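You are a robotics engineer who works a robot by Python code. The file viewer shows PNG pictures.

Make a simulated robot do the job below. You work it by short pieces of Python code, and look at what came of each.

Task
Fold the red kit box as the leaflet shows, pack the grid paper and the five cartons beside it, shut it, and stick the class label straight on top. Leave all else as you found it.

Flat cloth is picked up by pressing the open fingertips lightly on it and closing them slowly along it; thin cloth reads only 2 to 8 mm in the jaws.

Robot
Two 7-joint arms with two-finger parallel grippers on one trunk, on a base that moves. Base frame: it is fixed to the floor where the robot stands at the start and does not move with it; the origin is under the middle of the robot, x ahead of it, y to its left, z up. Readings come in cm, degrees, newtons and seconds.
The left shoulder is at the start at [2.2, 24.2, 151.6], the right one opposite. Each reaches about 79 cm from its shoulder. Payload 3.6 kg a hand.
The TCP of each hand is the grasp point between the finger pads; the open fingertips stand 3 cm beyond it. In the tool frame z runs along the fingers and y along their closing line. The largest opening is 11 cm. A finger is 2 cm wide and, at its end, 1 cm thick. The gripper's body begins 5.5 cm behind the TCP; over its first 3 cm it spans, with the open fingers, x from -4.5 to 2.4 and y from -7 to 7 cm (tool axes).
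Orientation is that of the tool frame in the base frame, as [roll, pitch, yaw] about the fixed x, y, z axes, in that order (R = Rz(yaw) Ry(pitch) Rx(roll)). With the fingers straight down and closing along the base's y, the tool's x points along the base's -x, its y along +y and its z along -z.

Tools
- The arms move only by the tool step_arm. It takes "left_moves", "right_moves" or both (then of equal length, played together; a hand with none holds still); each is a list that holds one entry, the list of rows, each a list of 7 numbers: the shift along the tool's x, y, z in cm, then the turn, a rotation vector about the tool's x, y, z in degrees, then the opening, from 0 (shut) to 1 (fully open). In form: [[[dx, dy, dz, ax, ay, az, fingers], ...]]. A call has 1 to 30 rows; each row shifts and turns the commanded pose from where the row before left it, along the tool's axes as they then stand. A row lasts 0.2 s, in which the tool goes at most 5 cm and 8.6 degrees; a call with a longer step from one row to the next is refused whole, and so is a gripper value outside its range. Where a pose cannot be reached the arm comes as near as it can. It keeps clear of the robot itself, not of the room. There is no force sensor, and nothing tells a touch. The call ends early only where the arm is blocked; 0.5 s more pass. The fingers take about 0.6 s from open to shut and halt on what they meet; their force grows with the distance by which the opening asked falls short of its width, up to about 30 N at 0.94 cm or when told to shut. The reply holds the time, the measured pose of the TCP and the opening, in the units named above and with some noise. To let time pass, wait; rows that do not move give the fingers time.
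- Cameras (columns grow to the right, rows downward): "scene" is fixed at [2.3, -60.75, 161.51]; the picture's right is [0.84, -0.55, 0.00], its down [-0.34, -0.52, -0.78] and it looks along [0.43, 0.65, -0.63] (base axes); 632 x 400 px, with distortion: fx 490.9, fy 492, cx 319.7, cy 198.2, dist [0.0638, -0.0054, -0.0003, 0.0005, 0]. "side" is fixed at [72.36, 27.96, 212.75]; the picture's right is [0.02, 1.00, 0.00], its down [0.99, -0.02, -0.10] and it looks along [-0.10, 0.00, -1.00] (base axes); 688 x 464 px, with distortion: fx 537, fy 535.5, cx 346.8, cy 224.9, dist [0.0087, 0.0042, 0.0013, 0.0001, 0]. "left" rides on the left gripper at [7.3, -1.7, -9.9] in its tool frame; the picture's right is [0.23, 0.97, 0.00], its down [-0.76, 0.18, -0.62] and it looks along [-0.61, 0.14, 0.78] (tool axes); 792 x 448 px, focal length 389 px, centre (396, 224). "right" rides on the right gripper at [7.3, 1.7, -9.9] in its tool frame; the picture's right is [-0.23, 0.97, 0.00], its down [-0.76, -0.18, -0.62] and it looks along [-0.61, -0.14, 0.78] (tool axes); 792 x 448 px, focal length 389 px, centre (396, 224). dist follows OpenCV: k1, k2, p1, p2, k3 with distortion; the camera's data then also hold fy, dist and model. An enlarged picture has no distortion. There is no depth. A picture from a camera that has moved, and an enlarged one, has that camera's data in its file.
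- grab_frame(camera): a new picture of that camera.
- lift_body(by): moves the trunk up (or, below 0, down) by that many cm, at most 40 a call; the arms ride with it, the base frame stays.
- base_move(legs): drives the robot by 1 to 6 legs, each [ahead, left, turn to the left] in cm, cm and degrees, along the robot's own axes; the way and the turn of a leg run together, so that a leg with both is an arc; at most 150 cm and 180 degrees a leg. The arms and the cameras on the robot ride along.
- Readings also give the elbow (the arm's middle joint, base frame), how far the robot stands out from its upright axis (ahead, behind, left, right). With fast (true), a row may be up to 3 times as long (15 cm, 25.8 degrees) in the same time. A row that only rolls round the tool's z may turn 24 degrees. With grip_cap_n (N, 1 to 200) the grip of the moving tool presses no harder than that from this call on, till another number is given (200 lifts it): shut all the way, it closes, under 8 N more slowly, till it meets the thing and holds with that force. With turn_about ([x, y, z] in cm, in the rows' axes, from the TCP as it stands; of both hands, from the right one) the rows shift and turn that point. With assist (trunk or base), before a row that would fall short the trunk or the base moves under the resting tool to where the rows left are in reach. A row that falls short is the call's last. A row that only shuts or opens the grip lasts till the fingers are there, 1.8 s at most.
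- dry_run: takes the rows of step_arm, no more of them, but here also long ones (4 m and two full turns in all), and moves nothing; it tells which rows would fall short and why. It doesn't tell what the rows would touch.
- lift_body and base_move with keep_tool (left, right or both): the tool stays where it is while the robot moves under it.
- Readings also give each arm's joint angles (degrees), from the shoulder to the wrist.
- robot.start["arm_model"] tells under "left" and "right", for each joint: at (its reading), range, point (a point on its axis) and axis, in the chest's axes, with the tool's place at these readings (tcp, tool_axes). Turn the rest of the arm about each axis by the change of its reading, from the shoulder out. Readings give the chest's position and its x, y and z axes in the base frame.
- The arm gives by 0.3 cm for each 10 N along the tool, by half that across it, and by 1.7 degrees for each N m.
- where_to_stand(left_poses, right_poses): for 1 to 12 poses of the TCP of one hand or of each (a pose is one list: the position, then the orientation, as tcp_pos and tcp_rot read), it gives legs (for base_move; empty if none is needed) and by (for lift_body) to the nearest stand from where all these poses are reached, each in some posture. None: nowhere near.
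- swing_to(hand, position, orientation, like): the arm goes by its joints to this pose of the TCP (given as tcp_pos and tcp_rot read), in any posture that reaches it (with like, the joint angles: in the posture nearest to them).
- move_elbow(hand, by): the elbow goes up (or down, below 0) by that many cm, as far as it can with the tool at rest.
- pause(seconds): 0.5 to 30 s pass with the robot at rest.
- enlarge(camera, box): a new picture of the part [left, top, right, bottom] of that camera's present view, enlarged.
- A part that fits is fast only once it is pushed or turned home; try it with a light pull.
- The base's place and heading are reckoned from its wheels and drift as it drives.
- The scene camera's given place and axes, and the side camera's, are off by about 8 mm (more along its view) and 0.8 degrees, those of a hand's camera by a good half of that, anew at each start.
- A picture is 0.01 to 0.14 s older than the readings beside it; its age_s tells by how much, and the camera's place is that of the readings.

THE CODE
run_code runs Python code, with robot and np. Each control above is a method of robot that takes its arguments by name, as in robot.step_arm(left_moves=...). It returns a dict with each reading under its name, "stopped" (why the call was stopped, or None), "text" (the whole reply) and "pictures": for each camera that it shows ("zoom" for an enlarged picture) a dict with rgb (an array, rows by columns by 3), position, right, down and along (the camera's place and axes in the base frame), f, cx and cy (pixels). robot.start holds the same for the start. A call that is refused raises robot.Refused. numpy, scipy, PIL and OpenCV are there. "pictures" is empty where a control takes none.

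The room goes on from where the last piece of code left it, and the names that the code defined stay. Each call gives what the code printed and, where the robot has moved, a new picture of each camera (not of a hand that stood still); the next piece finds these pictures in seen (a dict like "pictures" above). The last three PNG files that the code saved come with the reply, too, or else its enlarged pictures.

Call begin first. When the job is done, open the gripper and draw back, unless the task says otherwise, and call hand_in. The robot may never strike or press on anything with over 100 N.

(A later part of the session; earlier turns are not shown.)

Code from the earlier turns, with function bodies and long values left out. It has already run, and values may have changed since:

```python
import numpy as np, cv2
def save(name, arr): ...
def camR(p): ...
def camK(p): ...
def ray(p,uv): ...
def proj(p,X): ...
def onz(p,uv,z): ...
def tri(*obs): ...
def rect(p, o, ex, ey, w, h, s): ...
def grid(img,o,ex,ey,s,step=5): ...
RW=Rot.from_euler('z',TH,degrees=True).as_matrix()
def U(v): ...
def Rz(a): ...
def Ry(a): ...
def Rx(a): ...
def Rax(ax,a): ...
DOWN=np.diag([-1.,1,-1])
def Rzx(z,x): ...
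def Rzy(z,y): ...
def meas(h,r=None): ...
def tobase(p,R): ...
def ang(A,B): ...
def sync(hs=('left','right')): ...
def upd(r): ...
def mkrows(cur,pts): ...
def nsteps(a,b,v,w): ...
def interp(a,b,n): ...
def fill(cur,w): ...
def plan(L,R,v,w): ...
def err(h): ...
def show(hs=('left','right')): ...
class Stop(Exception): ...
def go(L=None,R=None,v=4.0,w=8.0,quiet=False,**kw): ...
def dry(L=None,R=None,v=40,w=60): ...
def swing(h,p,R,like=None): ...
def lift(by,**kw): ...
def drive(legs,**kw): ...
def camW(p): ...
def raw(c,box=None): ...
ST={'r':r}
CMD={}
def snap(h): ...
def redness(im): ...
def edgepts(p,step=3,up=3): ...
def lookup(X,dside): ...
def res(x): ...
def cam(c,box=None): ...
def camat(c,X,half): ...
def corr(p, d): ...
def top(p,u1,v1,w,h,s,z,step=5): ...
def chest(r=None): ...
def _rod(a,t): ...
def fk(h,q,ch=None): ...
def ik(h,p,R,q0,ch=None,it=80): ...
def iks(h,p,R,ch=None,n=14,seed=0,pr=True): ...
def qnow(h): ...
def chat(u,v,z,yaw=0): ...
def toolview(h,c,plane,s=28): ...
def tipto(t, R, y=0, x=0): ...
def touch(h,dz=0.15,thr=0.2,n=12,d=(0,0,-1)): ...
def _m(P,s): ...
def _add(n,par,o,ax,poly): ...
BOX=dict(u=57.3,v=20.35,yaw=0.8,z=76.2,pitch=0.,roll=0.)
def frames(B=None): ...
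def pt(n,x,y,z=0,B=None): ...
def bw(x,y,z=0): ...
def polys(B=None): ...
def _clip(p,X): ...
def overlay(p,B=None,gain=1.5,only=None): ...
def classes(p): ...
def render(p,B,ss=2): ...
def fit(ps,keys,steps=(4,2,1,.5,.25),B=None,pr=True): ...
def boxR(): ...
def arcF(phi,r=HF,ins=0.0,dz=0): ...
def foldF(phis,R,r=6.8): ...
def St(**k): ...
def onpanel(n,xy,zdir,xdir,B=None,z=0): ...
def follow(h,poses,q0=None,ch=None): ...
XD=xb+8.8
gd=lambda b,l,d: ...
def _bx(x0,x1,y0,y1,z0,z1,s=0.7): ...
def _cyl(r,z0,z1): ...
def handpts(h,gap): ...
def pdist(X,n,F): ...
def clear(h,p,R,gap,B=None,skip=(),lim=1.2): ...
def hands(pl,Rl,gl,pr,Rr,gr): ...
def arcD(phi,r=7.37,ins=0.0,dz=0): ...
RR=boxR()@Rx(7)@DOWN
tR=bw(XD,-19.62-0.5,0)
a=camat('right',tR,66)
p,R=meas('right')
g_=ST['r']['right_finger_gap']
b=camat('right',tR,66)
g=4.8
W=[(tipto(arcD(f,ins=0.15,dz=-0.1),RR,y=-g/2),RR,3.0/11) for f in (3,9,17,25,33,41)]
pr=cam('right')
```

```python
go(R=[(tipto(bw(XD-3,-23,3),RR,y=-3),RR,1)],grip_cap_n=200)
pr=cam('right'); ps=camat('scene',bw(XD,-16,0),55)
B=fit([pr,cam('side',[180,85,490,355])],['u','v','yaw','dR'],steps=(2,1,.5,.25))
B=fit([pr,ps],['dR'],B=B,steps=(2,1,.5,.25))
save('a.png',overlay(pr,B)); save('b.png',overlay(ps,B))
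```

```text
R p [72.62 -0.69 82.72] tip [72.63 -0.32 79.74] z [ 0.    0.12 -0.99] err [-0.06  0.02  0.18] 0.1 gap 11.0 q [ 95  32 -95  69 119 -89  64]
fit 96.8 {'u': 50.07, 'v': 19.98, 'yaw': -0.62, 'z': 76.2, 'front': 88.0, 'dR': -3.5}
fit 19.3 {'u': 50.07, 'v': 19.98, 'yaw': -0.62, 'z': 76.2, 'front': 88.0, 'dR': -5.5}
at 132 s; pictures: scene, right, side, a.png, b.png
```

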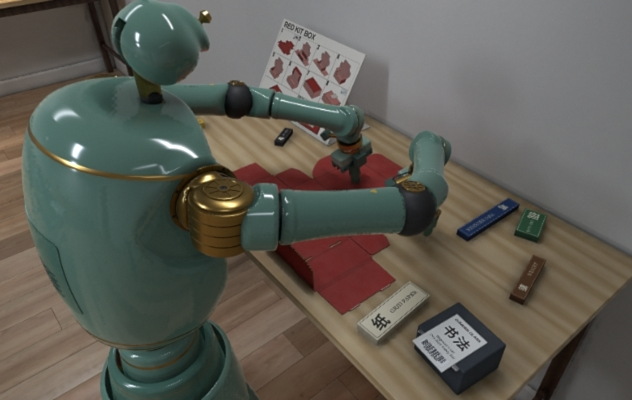

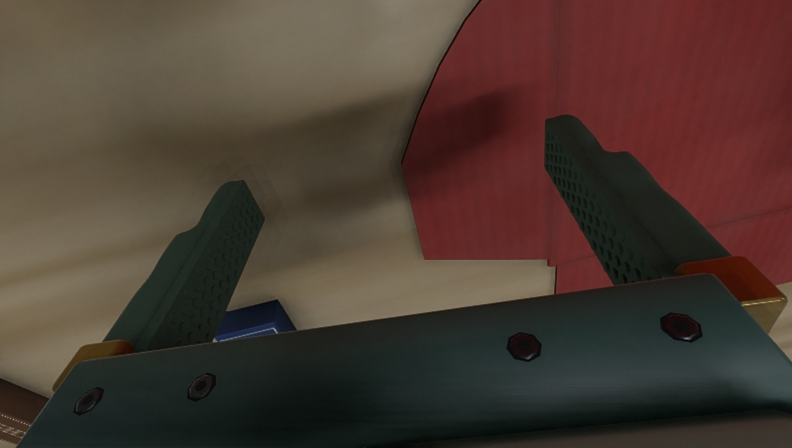

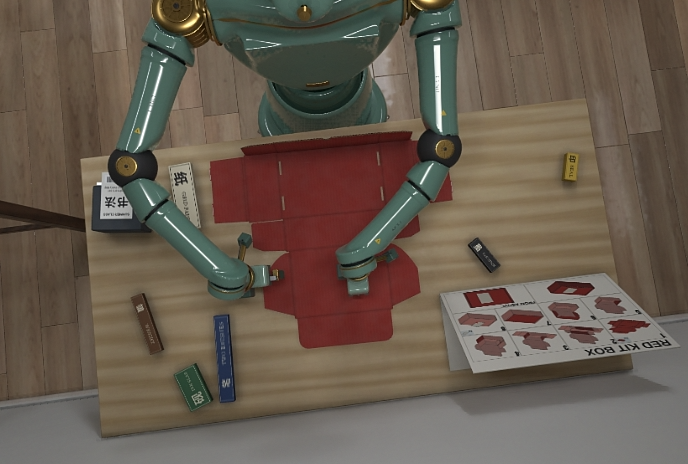

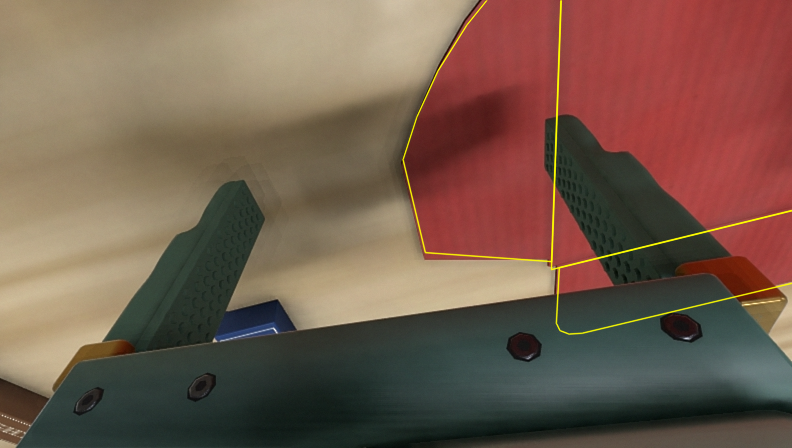

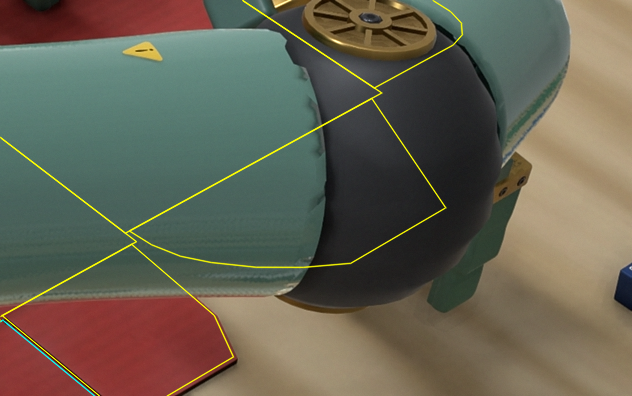

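```python
BOX.update(u=50.07,v=19.98,yaw=-0.7,dR=0)
g=6.0; tR=bw(XD,-19.62-0.5,0)
go(R=[(tipto(tR+[0,0,1.0],RR,y=-g/2),RR,g/11)],quiet=True)
go(R=[(tipto(tR+[0,0,-0.35],RR,y=-g/2),RR)],v=0.4)
def padpt(h,s):
    p,R=meas(h); g_=ST['r'][h+'_finger_gap']; return p+R@[0,s*g_/2,3]
print(padpt('right',-1))
ims=[camat('right',padpt('right',-1),66)]
go(R=[(CMD['right'][0]+[0,0,0.1],None,3.6/11),(CMD['right'][0]+[0,0,0.15],None,3.6/11),(CMD['right'][0]+[0,0,0.2],None,3.6/11)],grip_cap_n=7)
print(padpt('right',-1),ST['r']['clock']); ims.append(camat('right',padpt('right',-1),66))
for k in range(2):
    go(R=[(CMD['right'][0]+[0,0.05,0.5],)],v=0.3)
    print(padpt('right',-1),ST['r']['clock']); ims.append(camat('right',padpt('right',-1),66))
ims=[cv2.resize(np.clip(i['rgb']*2.0,0,255),None,fx=.8,fy=.8) for i in ims]
save('a.png',np.vstack([np.hstack(ims[:2]),np.hstack(ims[2:])]))
```

```text
R p [75.74  2.2  79.43] tip [75.74  2.57 76.45] z [-0.    0.13 -0.99] err [0.03 0.04 0.24] 0.2 gap 5.95 q [ 91  20 -94  51 118 -88  57]
[75.7  -0.38 76.08]
R p [75.67  2.04 79.35] tip [75.67  2.38 76.37] z [ 0.    0.11 -0.99] err [-0.04 -0.12 -0.04] 0.6 gap 4.51 q [ 91  20 -94  52 118 -88  57]
[75.64  0.14 76.12] 134.7
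R p [75.81  1.75 79.82] tip [75.8   2.08 76.84] z [-0.    0.11 -0.99] err [ 0.1  -0.46 -0.07] 0.7 gap 3.77 q [ 92  20 -94  51 118 -89  58]
[75.78  0.21 76.63] 135.6
R p [75.77  2.03 80.42] tip [75.76  2.37 77.44] z [-0.    0.11 -0.99] err [ 0.06 -0.23  0.03] 0.6 gap 3.77 q [ 92  21 -94  52 118 -89  58]
[75.74  0.49 77.23] 136.4
at 136 s; pictures: scene, right, side, a.png
```

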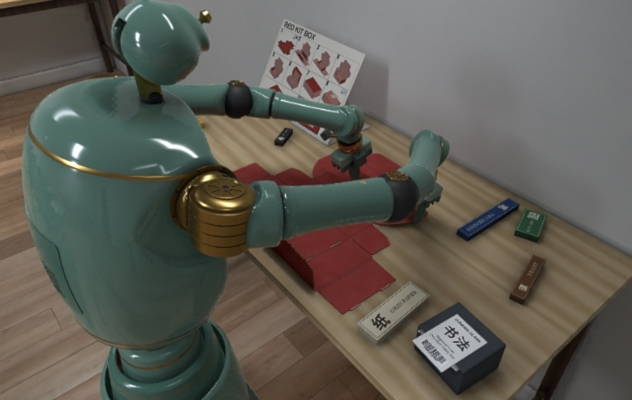

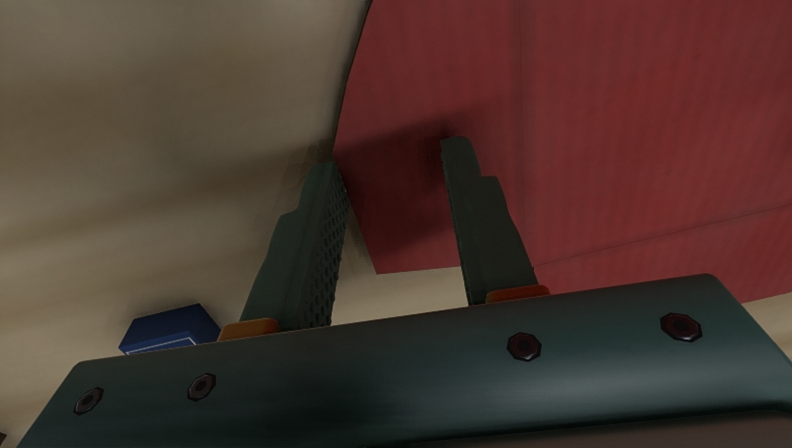

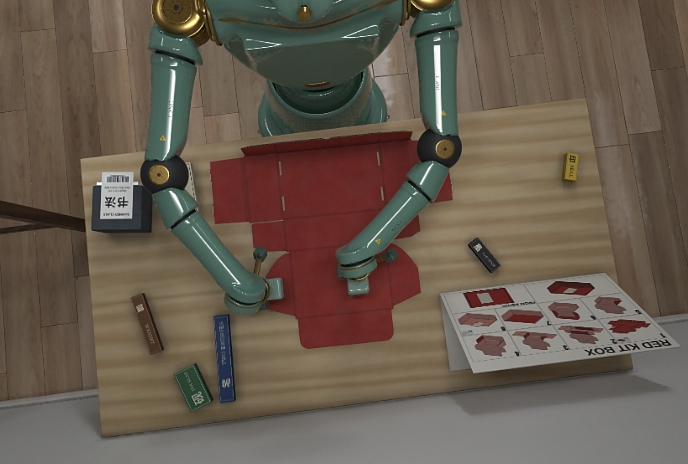

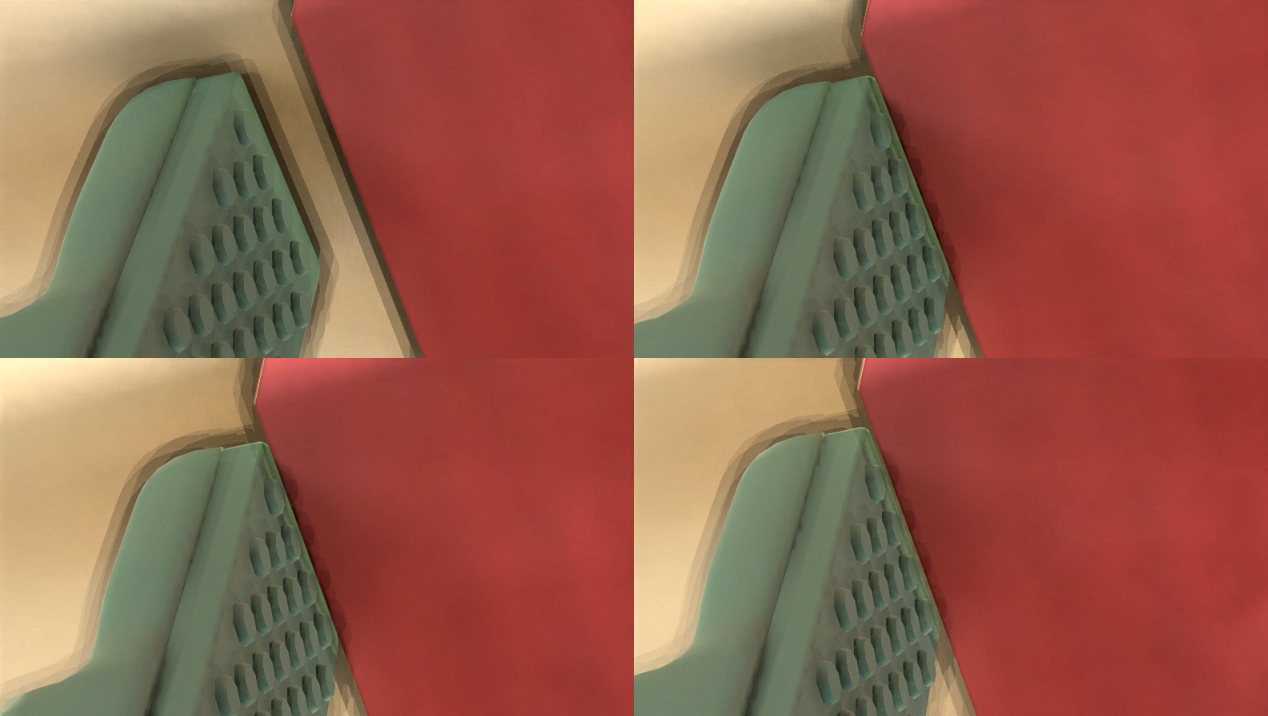

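```python
pc=padpt('right',-1); g=3.8
W=[]
for k,a in enumerate((12,18,25,32,39,46)):
    R=boxR()@Rx(a)@DOWN
    W.append((tipto(pc+[0,0.12+0.1*k,0.06*k],R,y=-g/2),R,2.4/11))
go(R=W,v=0.8,w=3.5,grip_cap_n=5)
print(padpt('right',-1))
pr=cam('right'); B=fit([pr],['dR'],B=St(dR=20)); save('a.png',overlay(pr,B))
```

```text
R p [75.65  0.15 80.92] tip [75.67  2.31 78.83] z [ 0.01  0.72 -0.7 ] err [-0.08 -0.12 -0.06] 0.1 gap 2.46 q [ 79  28 -72  43 144 -86  27]
[75.66  1.45 77.95]
fit 10.4 {'u': 50.07, 'v': 19.98, 'yaw': -0.7, 'z': 76.2, 'front': 88.0, 'dR': 24.0}
at 139 s; pictures: scene, right, side, a.png
```

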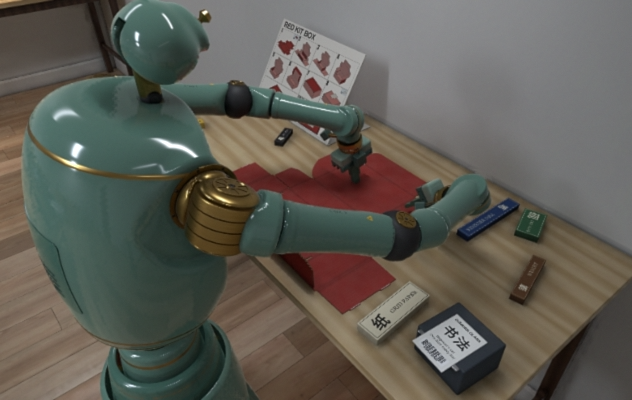

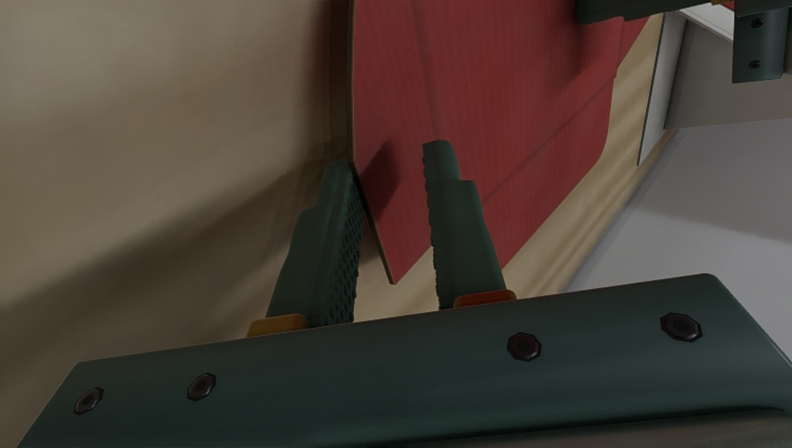

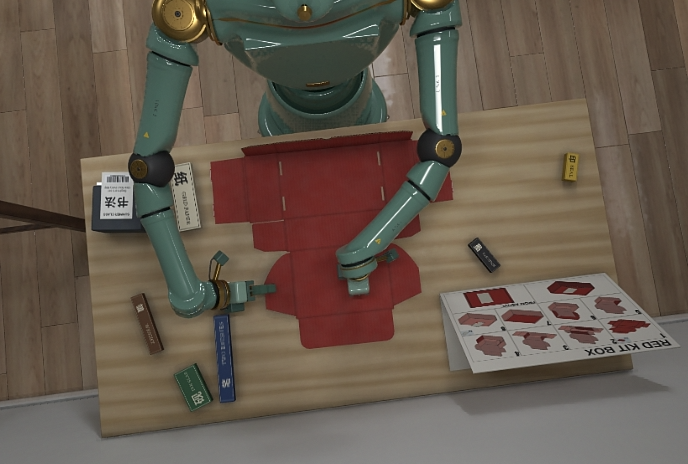

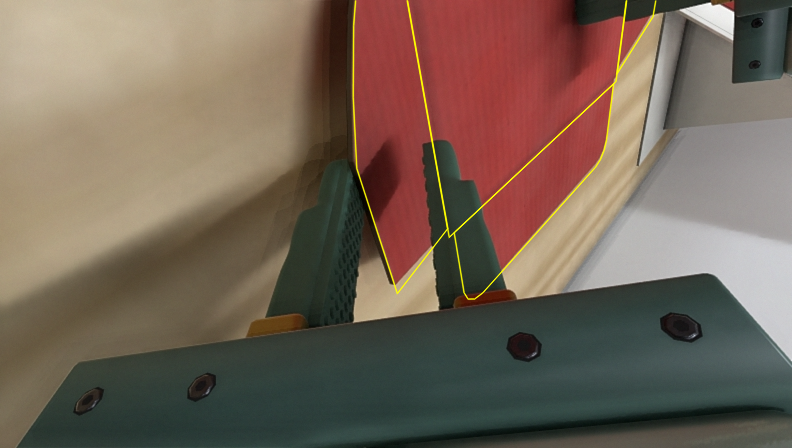

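```python
BOX.update(v=20.15)
DG=12
def gd(b,l,d,along=5.75,off=0,B=None):
    B=dict(B or BOX); B.update(back=b,lid=l,dR=d)
    return onpanel('dR',(XD,-12.25-along),[np.sin(np.radians(DG)),np.cos(np.radians(DG)),0],[-1,0,0],B,z=off)
for a in ((0,0,38),(15,0,38),(30,0,38),(60,0,30),(90,0,20),(110,-20,20),(135,-45,20),(135,-55,20)):
    p,R=gd(*a); print(a,clear('right',p,R,0.2,St(back=a[0],lid=a[1],dR=a[2]),skip=('dR',),lim=2.5))
go(R=[gd(0,0,30,along=9.0,off=1.1)+(2.4/11,),gd(0,0,38,along=8.0,off=1.1),gd(0,0,38,along=5.9,off=1.1)],v=0.6,w=3)
go(R=[gd(0,0,38,along=5.9,off=0)+(0.0,),None,None],v=0.3,grip_cap_n=15)
pr=cam('right'); save('a.png',overlay(pr,St(dR=38)))
```

```text
(0, 0, 38) ['f1-table 1.8', 'f0-table 0.8', 'rail-table 2.1']
(15, 0, 38) []
(30, 0, 38) []
(60, 0, 30) []
(90, 0, 20) []
(110, -20, 20) []
(135, -45, 20) ['cam-table 1.9', 'cam-iR 1.8']
(135, -55, 20) []
R p [75.72  3.49 80.78] tip [76.37  5.79 78.97] z [ 0.22  0.77 -0.6 ] err [-0.   -0.13  0.08] 0.3 gap 2.45 q [ 70  34 -66  62 131 -63  27]
R p [75.63  2.92 80.  ] tip [76.27  5.23 78.19] z [ 0.21  0.77 -0.6 ] err [-0.08 -0.02  0.17] 0.2 gap 0.24 q [ 69  34 -65  60 132 -64  25]
at 144 s; pictures: scene, right, side, a.png
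```

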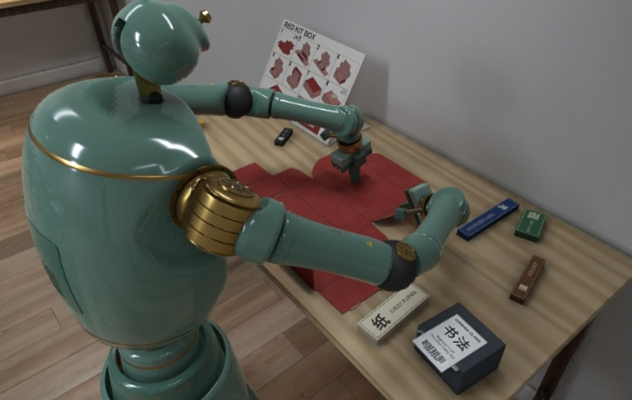

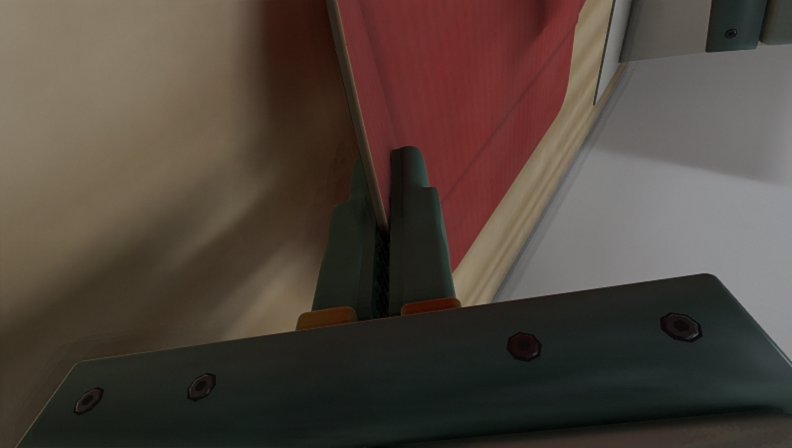

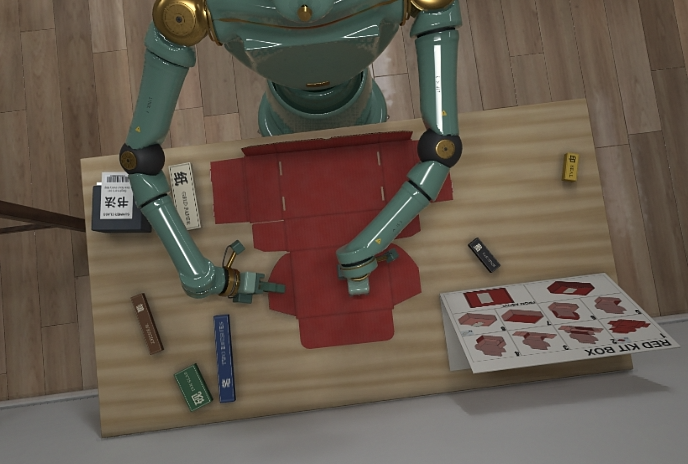

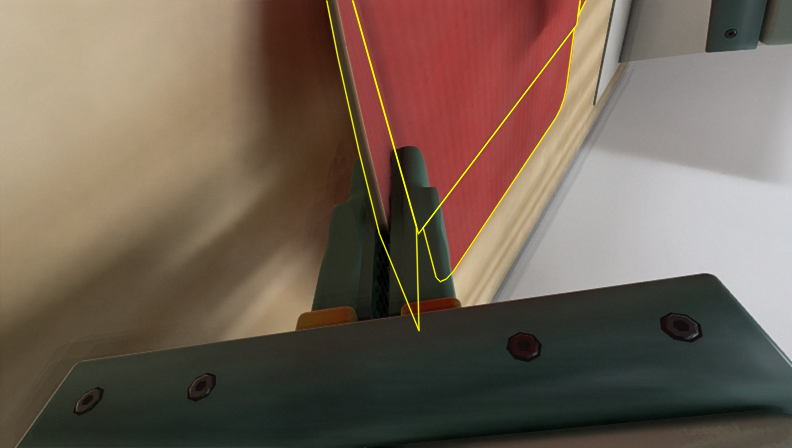

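```python
RL=boxR()@Rx(-18)@Rz(-65)@DOWN; tL=bw(-4.3,4,0.35)
for b,l in ((90,0),(135,-45),(135,-55),(140,-60)): print(clear('left',tipto(tL,RL),RL,0,St(back=b,lid=l,dR=20),skip=('base',),lim=3))
dry(L=[(CMD['left'][0]+[0,0,8],),([55,28,88],RL),(tipto(tL+[0,0,2],RL),RL)])
go(L=[(CMD['left'][0]+[0,0,4],),([58,28,85],RL),(tipto(tL+[0,0,2],RL),RL),(tipto(tL+[0,0,.3],RL),RL)],v=3)
touch('left',0.2,0.4)
```

```text
['f1-table 0.0', 'f0-table 0.2', 'f0-front 2.8', 'rail-front 0.3', 'cam-front 2.6', 'cam-feL 1.9']
['f1-table 0.0', 'f0-table 0.2', 'f0-front 2.8', 'rail-front 0.3', 'rail-back 2.5', 'rail-lid 0.8', 'rail-dL 2.4', 'cam-front 2.6', 'cam-feL 1.9', 'wrist-lid 2.3', 'wrist-tuck 2.3', 'wrist-dL 2.4']
['f1-table 0.0', 'f0-table 0.2', 'f0-front 2.8', 'rail-front 0.3', 'rail-back 2.5', 'rail-lid 1.2', 'cam-front 2.6', 'cam-feL 1.9']
['f1-table 0.0', 'f0-table 0.2', 'f0-front 2.8', 'rail-front 0.3', 'rail-back 2.7', 'rail-lid 0.8', 'rail-dL 2.9', 'cam-front 2.6', 'cam-feL 1.9']
every row is in reach
L p [45.85 25.23 79.71] tip [45.84 24.3  76.86] z [-0.   -0.31 -0.95] err [0.02 0.1  0.01] 0.2 gap 0.01 q [ 77  37 -92 129  87 -84  51]
left touch at [45.79 25.2  79.43] e 0.53 k 3
at 150 s; pictures: scene, left, side
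```

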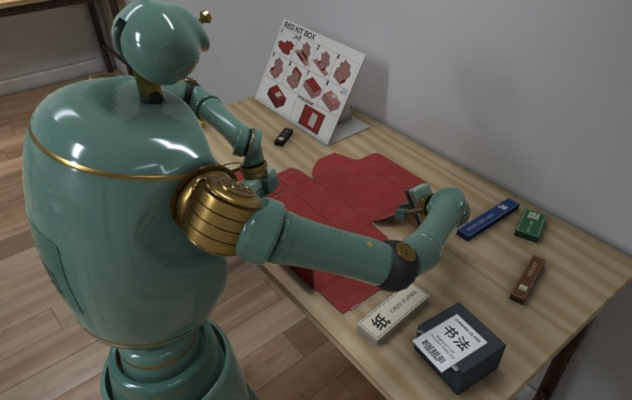

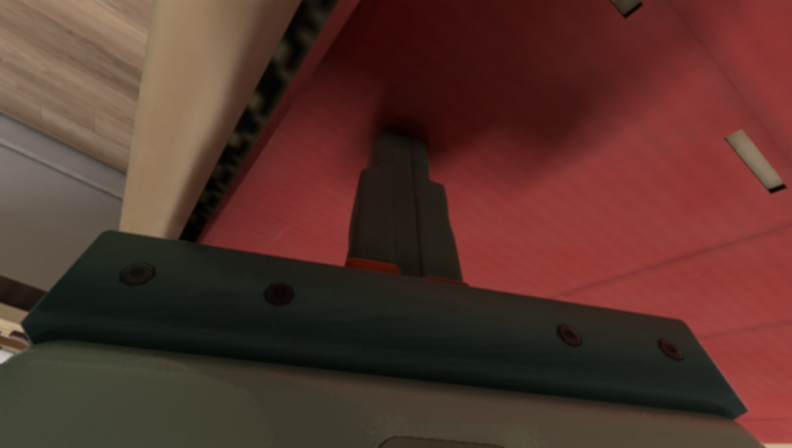

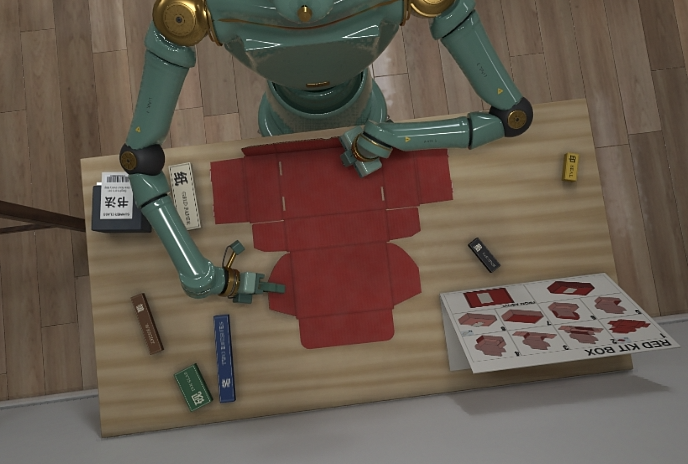

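```python
def gq(b,l,d): return gd(b,l,d,along=5.9)
go(R=[gq(b,0,38) for b in (4,8,12,16,20,25,30)]+[gq(b,0,38-(b-30)*0.3) for b in (35,40,45)],v=1.0,w=3)
save('a.png',overlay(cam('scene',[230,110,450,300]),St(back=45,dR=33.5)))
go(R=[gq(b,0,38-(b-30)*0.3) for b in range(50,91,5)],v=1.0,w=3)
B=St(back=90,dR=20)
save('b.png',overlay(cam('right'),B)); save('c.png',overlay(cam('side',[180,85,490,355]),B))
```

```text
R p [68.41  2.57 90.63] tip [70.03  4.99 89.93] z [ 0.54  0.81 -0.23] err [ 0.02 -0.18  0.  ] 0.4 gap 0.22 q [ 47  54 -46 105 115 -27  -6]
R p [56.47  2.04 93.46] tip [57.53  4.77 94.09] z [0.36 0.91 0.21] err [-0.07 -0.24  0.11] 0.6 gap 0.22 q [  9  36  -6 114 147 -57 -69]
at 158 s; pictures: scene, right, side, a.png, b.png, c.png
```

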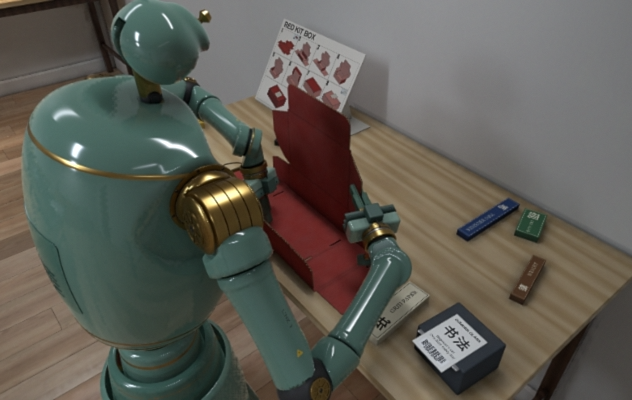

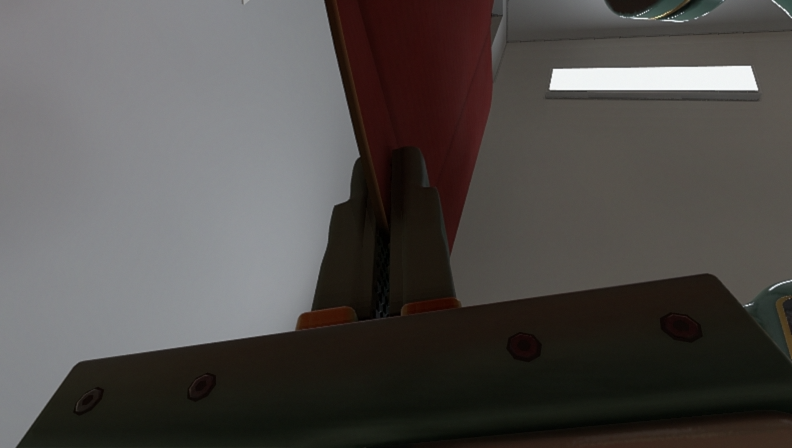

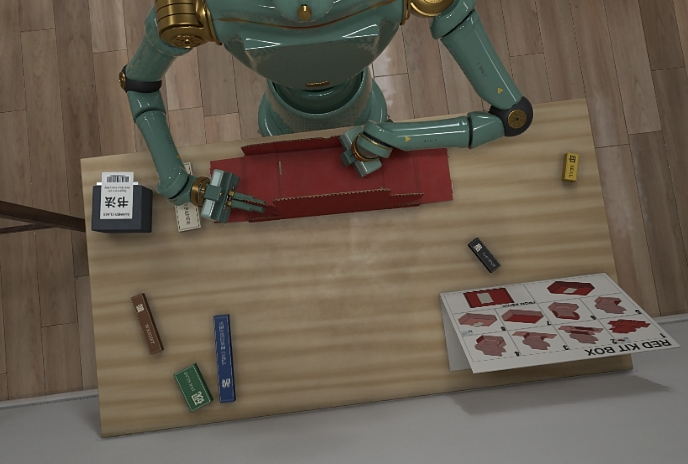

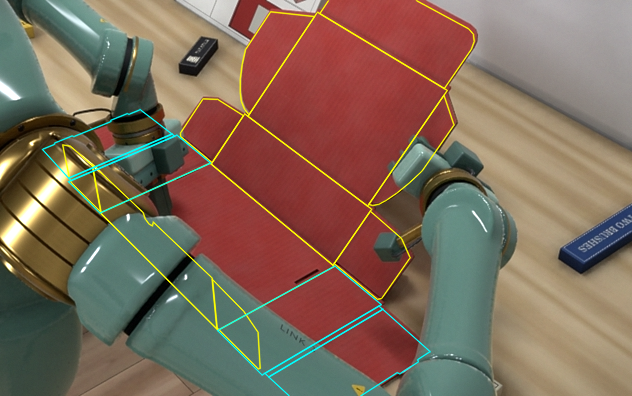

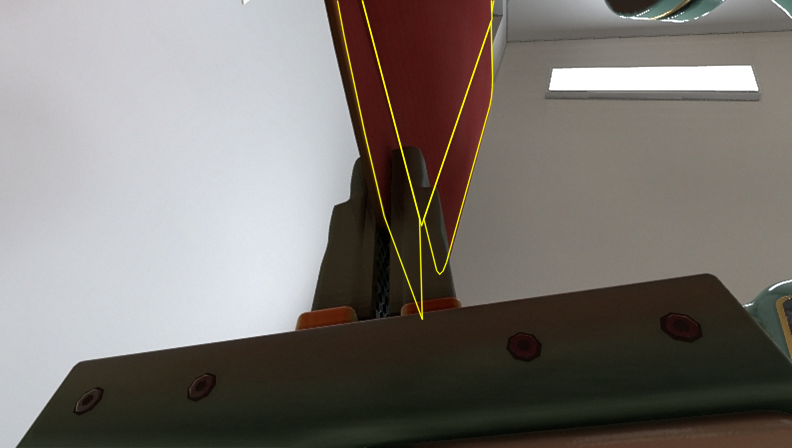

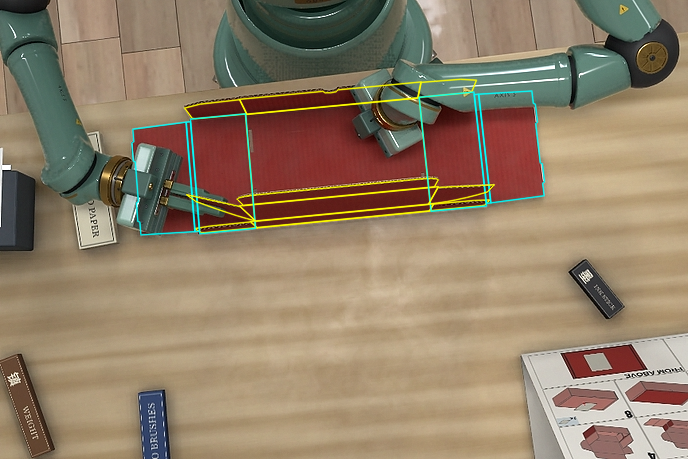

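```python
def elb(h): return RW.T@np.array(ST['r'][h+'_elbow'])
print(elb('right'),fk('right',qnow('right'))[2])
r=robot.dry_run(right_moves=[mkrows(CMD['right'],[list(gq(b,90-b,20))+[0] for b in (100,110,120,130,135)])]); print({k:v for k,v in r.items() if k!='pictures'})
follow('right',[gq(b,90-b-e,20) for b,e in ((100,0),(120,0),(135,0),(135,10))])
```

```text
[ 22.4  -23.12  85.66] [[ 20.56   1.99 111.26]
 [ 20.6   -4.81 111.26]
 [ 20.15 -10.34 103.72]
 [ 21.99 -22.98  85.77]
 [ 31.54 -21.52  85.41]
 [ 49.64 -15.3   89.55]
 [ 51.6  -10.28  90.69]]
{'stopped': None, 'text': 'every row is in reach', 'every row is in reach': ''}
e 0.0 m 17 [  6  36  -5 116 147 -57 -70] tcp [55.08  2.29 93.22] elb [ 20.9  -23.03  85.77] wr [ 48.51 -15.09  89.3 ]
e 0.0 m 17 [  0  36  -3 119 147 -58 -72] tcp [52.36  2.33 92.23] elb [ 18.03 -22.94  85.84] wr [ 45.78 -15.06  88.29]
e 0.0 m 16 [ -4  35  -2 120 148 -59 -75] tcp [50.63  2.35 90.9 ] elb [ 16.11 -22.52  85.8 ] wr [ 44.05 -15.03  86.96]
e 0.0 m 19 [ -1  40  -5 120 145 -52 -65] tcp [52.19  2.33 91.12] elb [ 17.69 -24.53  87.08] wr [ 45.02 -15.05  88.34]
at 158 s; pictures: scene, side
```

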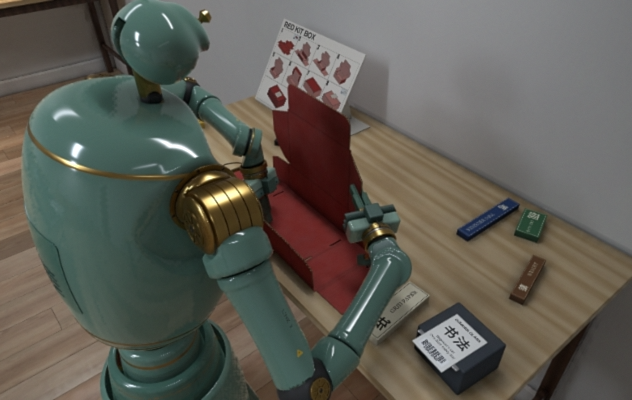

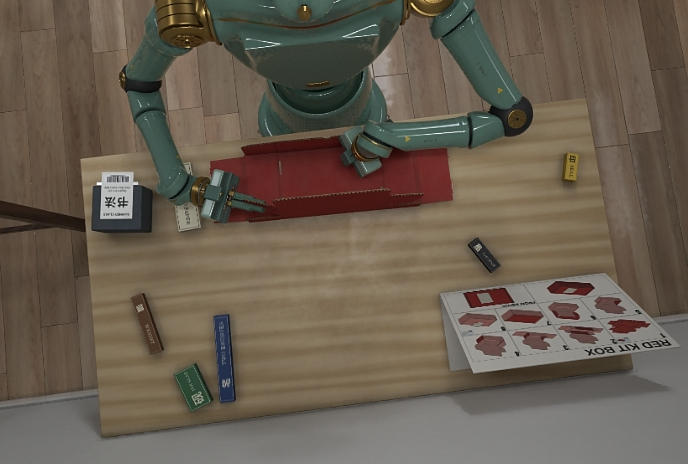

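```python
go(R=[gq(b,-(b-90)*1.2,20) for b in (94,98,102,106,110,114)],v=0.6,w=3)
B=St(back=114,lid=-28.8,dR=20)
save('a.png',overlay(cam('scene',[230,70,450,300]),B)); save('c.png',overlay(cam('side',[200,110,470,270]),B)); save('b.png',overlay(cam('left'),B))
show()
```

```text
R p [53.9   1.95 93.07] tip [55.    4.68 93.66] z [0.37 0.91 0.2 ] err [ 0.01 -0.36  0.3 ] 1.4 gap 0.5 q [  2  37  -4 119 146 -54 -68]
L p [45.82 25.23 79.5 ] tip [45.8  24.3  76.65] z [-0.01 -0.31 -0.95] err [-0.01  0.1   0.6 ] 0.3 gap 0.01 q [ 77  37 -93 128  86 -84  50]
R p [53.9   1.95 93.07] tip [55.    4.68 93.66] z [0.37 0.91 0.2 ] err [ 0.01 -0.36  0.3 ] 1.4 gap 0.5 q [  2  37  -4 119 146 -54 -68]
at 160 s; pictures: scene, right, side, a.png, c.png, b.png
```

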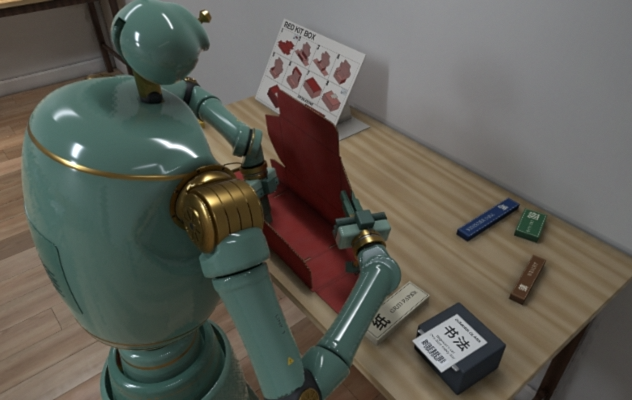

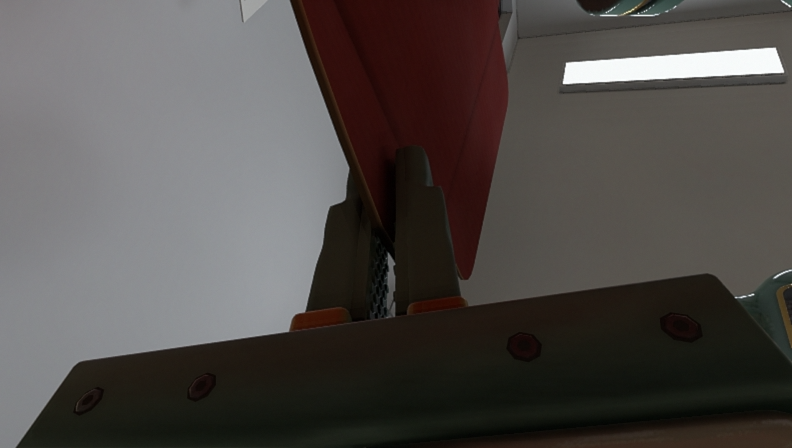

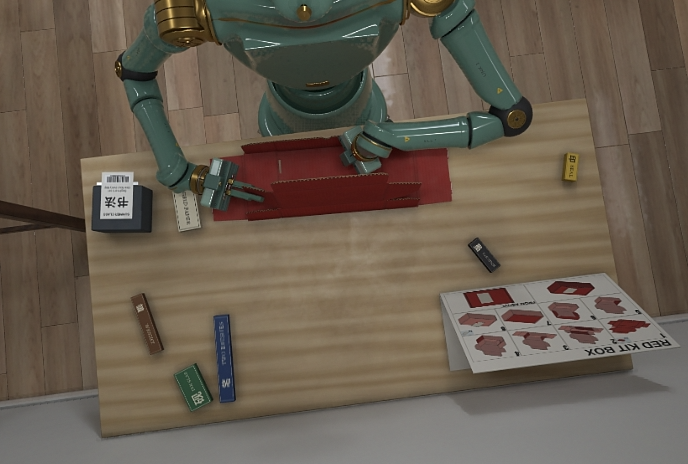

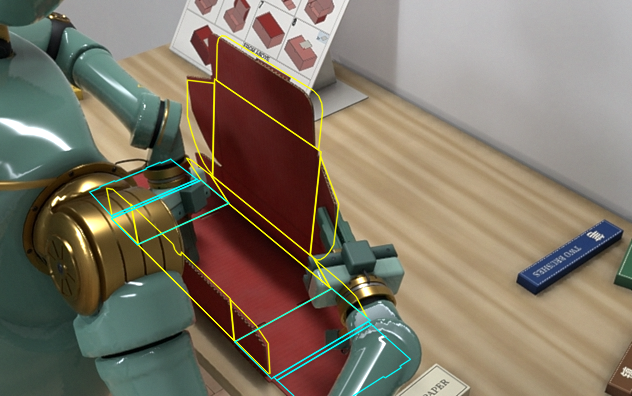

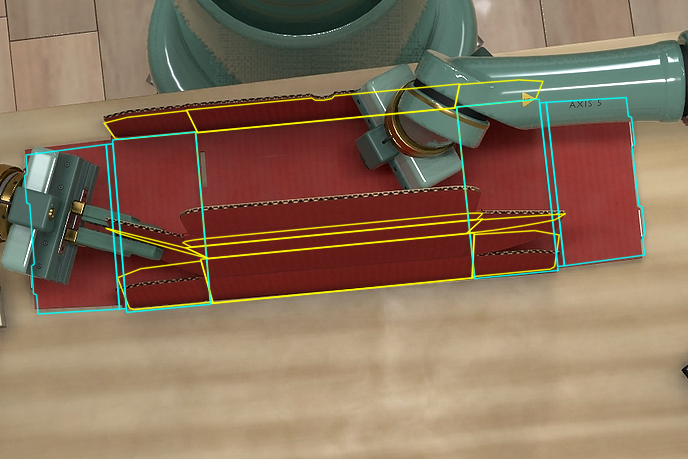

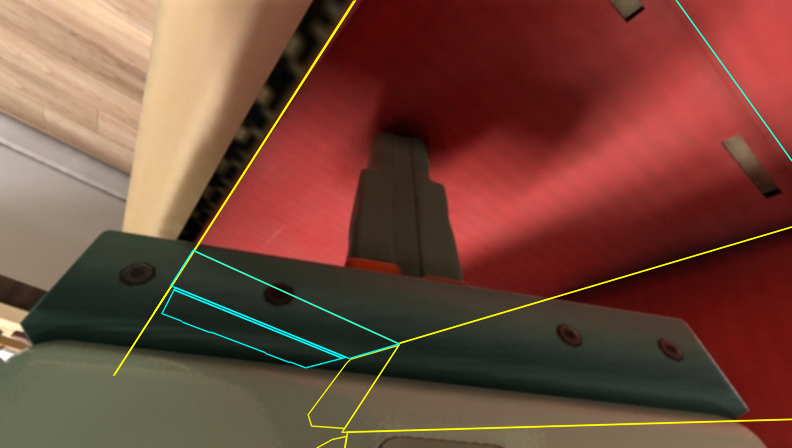

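```python
go(R=[gq(104,-8,20),gq(100,0,20)]+[gq(b,0,20) for b in (95,90,85,80,75,70)],v=0.8,w=3)
RL=boxR()@Rx(-40)@Rz(-90)@DOWN; tL=bw(-2.5,19.5,0.5)
for b in (90,120,135,140): print(clear('left',tipto(tL,RL),RL,0,St(back=b,lid=0,dR=20),skip=('base','sL'),lim=3))
for b in (120,135,140): print(clear('right',*gq(b,0,20),0.2,St(back=b,lid=0,dR=20),skip=('dR',),lim=3))
follow('right',[gq(b,0,20) for b in (90,110,125,135)])
B=St(back=70,dR=20)
save('a.png',overlay(cam('scene',[230,70,450,300]),B)); save('c.png',overlay(cam('side',[200,110,470,270]),B))
```

```text
R p [62.41  2.14 92.99] tip [63.58  4.89 93.21] z [0.39 0.92 0.07] err [-0.11 -0.07 -0.02] 0.5 gap 0.24 q [ 24  44 -18 106 144 -49 -49]
['f1-table -0.0', 'f1-bL 1.0', 'f1-iL 1.5', 'f0-table -0.0', 'f0-bL 1.0', 'f0-iL 1.5', 'rail-feL 2.9']
['f1-table -0.0', 'f1-bL 1.0', 'f1-iL 1.5', 'f0-table -0.0', 'f0-bL 1.0', 'f0-iL 1.5', 'rail-feL 2.9']
['f1-table -0.0', 'f1-bL 1.0', 'f1-iL 1.5', 'f0-table -0.0', 'f0-bL 1.0', 'f0-iL 1.5', 'rail-feL 2.9', 'sens-dL 2.1']
['f1-table -0.0', 'f1-bL 1.0', 'f1-iL 1.5', 'f0-table -0.0', 'f0-bL 1.0', 'f0-iL 1.5', 'rail-feL 2.9', 'sens-dL 1.9']
['f1-lid 2.8', 'f0-lid 2.8', 'rail-feR 2.5', 'cam-table -0.9', 'cam-sR 1.9', 'cam-bR 1.3', 'cam-iR 0.0', 'wrist-table 1.5']
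['f1-lid 2.8', 'f1-feR 2.8', 'f0-lid 2.8', 'rail-table 1.2', 'rail-feR 0.1', 'rail-sR 2.5', 'rail-bR 2.2', 'rail-iR 1.1', 'cam-table -3.5', 'cam-sR 2.4', 'cam-bR 1.8', 'cam-iR 0.0', 'wrist-table -2.4', 'wrist-iR 0.2']
['f1-lid 2.8', 'f1-feR 1.5', 'f0-lid 2.8', 'rail-table -0.3', 'rail-feR 0.0', 'rail-sR 1.2', 'rail-bR 0.9', 'rail-iR 0.1', 'sens-feR 2.0', 'cam-table -4.3', 'cam-sR 2.7', 'cam-bR 2.1', 'cam-iR 0.0', 'wrist-table -3.8', 'wrist-iR 0.3']
e 0.0 m 16 [  9  37  -7 113 148 -56 -71] tcp [56.53  2.28 93.35] elb [ 22.4  -23.35  86.1 ] wr [ 49.95 -15.11  89.41]
e 0.0 m 10 [ -1  29   0 115 154 -72 -90] tcp [50.79  2.35 91.63] elb [ 17.46 -19.95  84.08] wr [ 45.94 -15.06  85.74]
e 0.0 m 4 [  -5   24    2  112  160  -86 -104] tcp [47.06  2.39 89.09] elb [ 15.08 -17.66  83.32] wr [ 43.88 -15.04  82.22]
e 0.0 m 3 [  -6   16    7  108  161 -102 -105] tcp [45.    2.42 86.9 ] elb [ 14.24 -13.62  81.97] wr [ 43.06 -15.03  79.62]
at 164 s; pictures: scene, right, side, a.png, c.png
```

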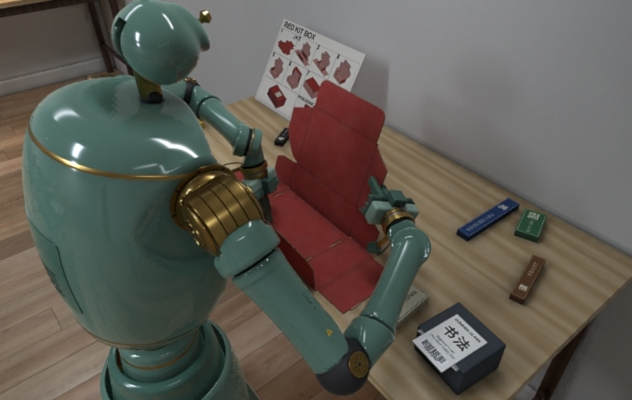

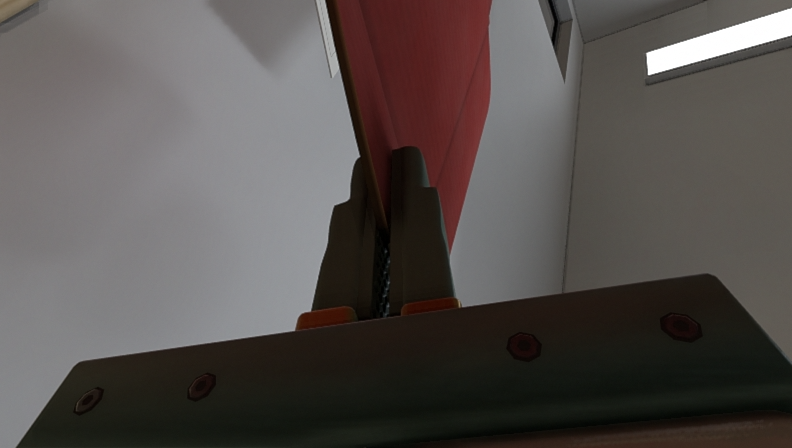

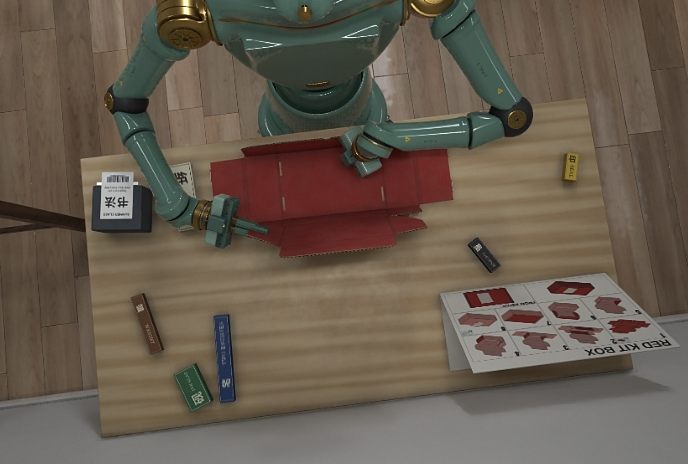

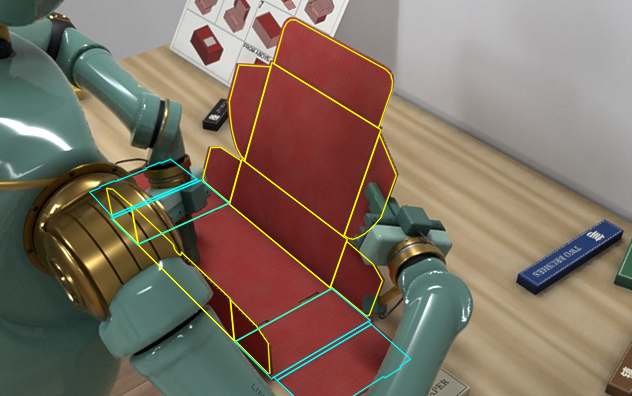

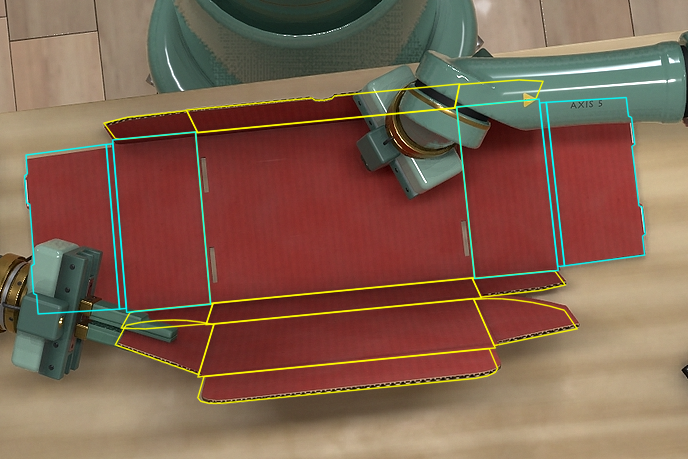

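```python
go(R=[gq(68,0,12)+(0,),gq(66,0,10)+(0.3,),(None,None,0.4)],v=0.8,w=3,grip_cap_n=200)
go(R=[gd(66,0,10,along=13.5)],v=1.5)
go(L=[(CMD['left'][0]+[0,2,7],)],v=2)
ps,pc=cam('side',[200,110,470,300]),cam('scene',[230,70,450,300])
B=fit([ps,pc],['back','lid','dR','dL','tuck','u','v','yaw','front'],B=St(back=62,dR=8)); BOX.update(B)
save('a.png',overlay(pc,B)); save('c.png',overlay(ps,B))
```

```text
R p [64.57  1.9  92.32] tip [65.32  4.78 92.68] z [0.25 0.96 0.12] err [-0.02 -0.01  0.04] 0.1 gap 4.35 q [ 31  36 -18  92 152 -69 -41]
R p [63.25 -5.62 92.93] tip [64.01 -2.74 93.29] z [0.25 0.96 0.12] err [-0.04 -0.06  0.11] 0.2 gap 4.35 q [ 26  36  -3  89 156 -86 -32]
L p [45.8  27.39 85.83] tip [45.79 26.46 82.98] z [-0.   -0.31 -0.95] err [-0.03  0.26 -0.07] 0.3 gap 0.01 q [ 86  42 -90 135  98 -87  53]
fit 141.2 {'u': 50.27, 'v': 20.17, 'yaw': -0.45, 'z': 76.2, 'front': 88.0, 'back': 58.0, 'tuck': 1.75, 'dL': 2.75, 'dR': 21.25}
at 168 s; pictures: scene, right, left, side, a.png, c.png
```

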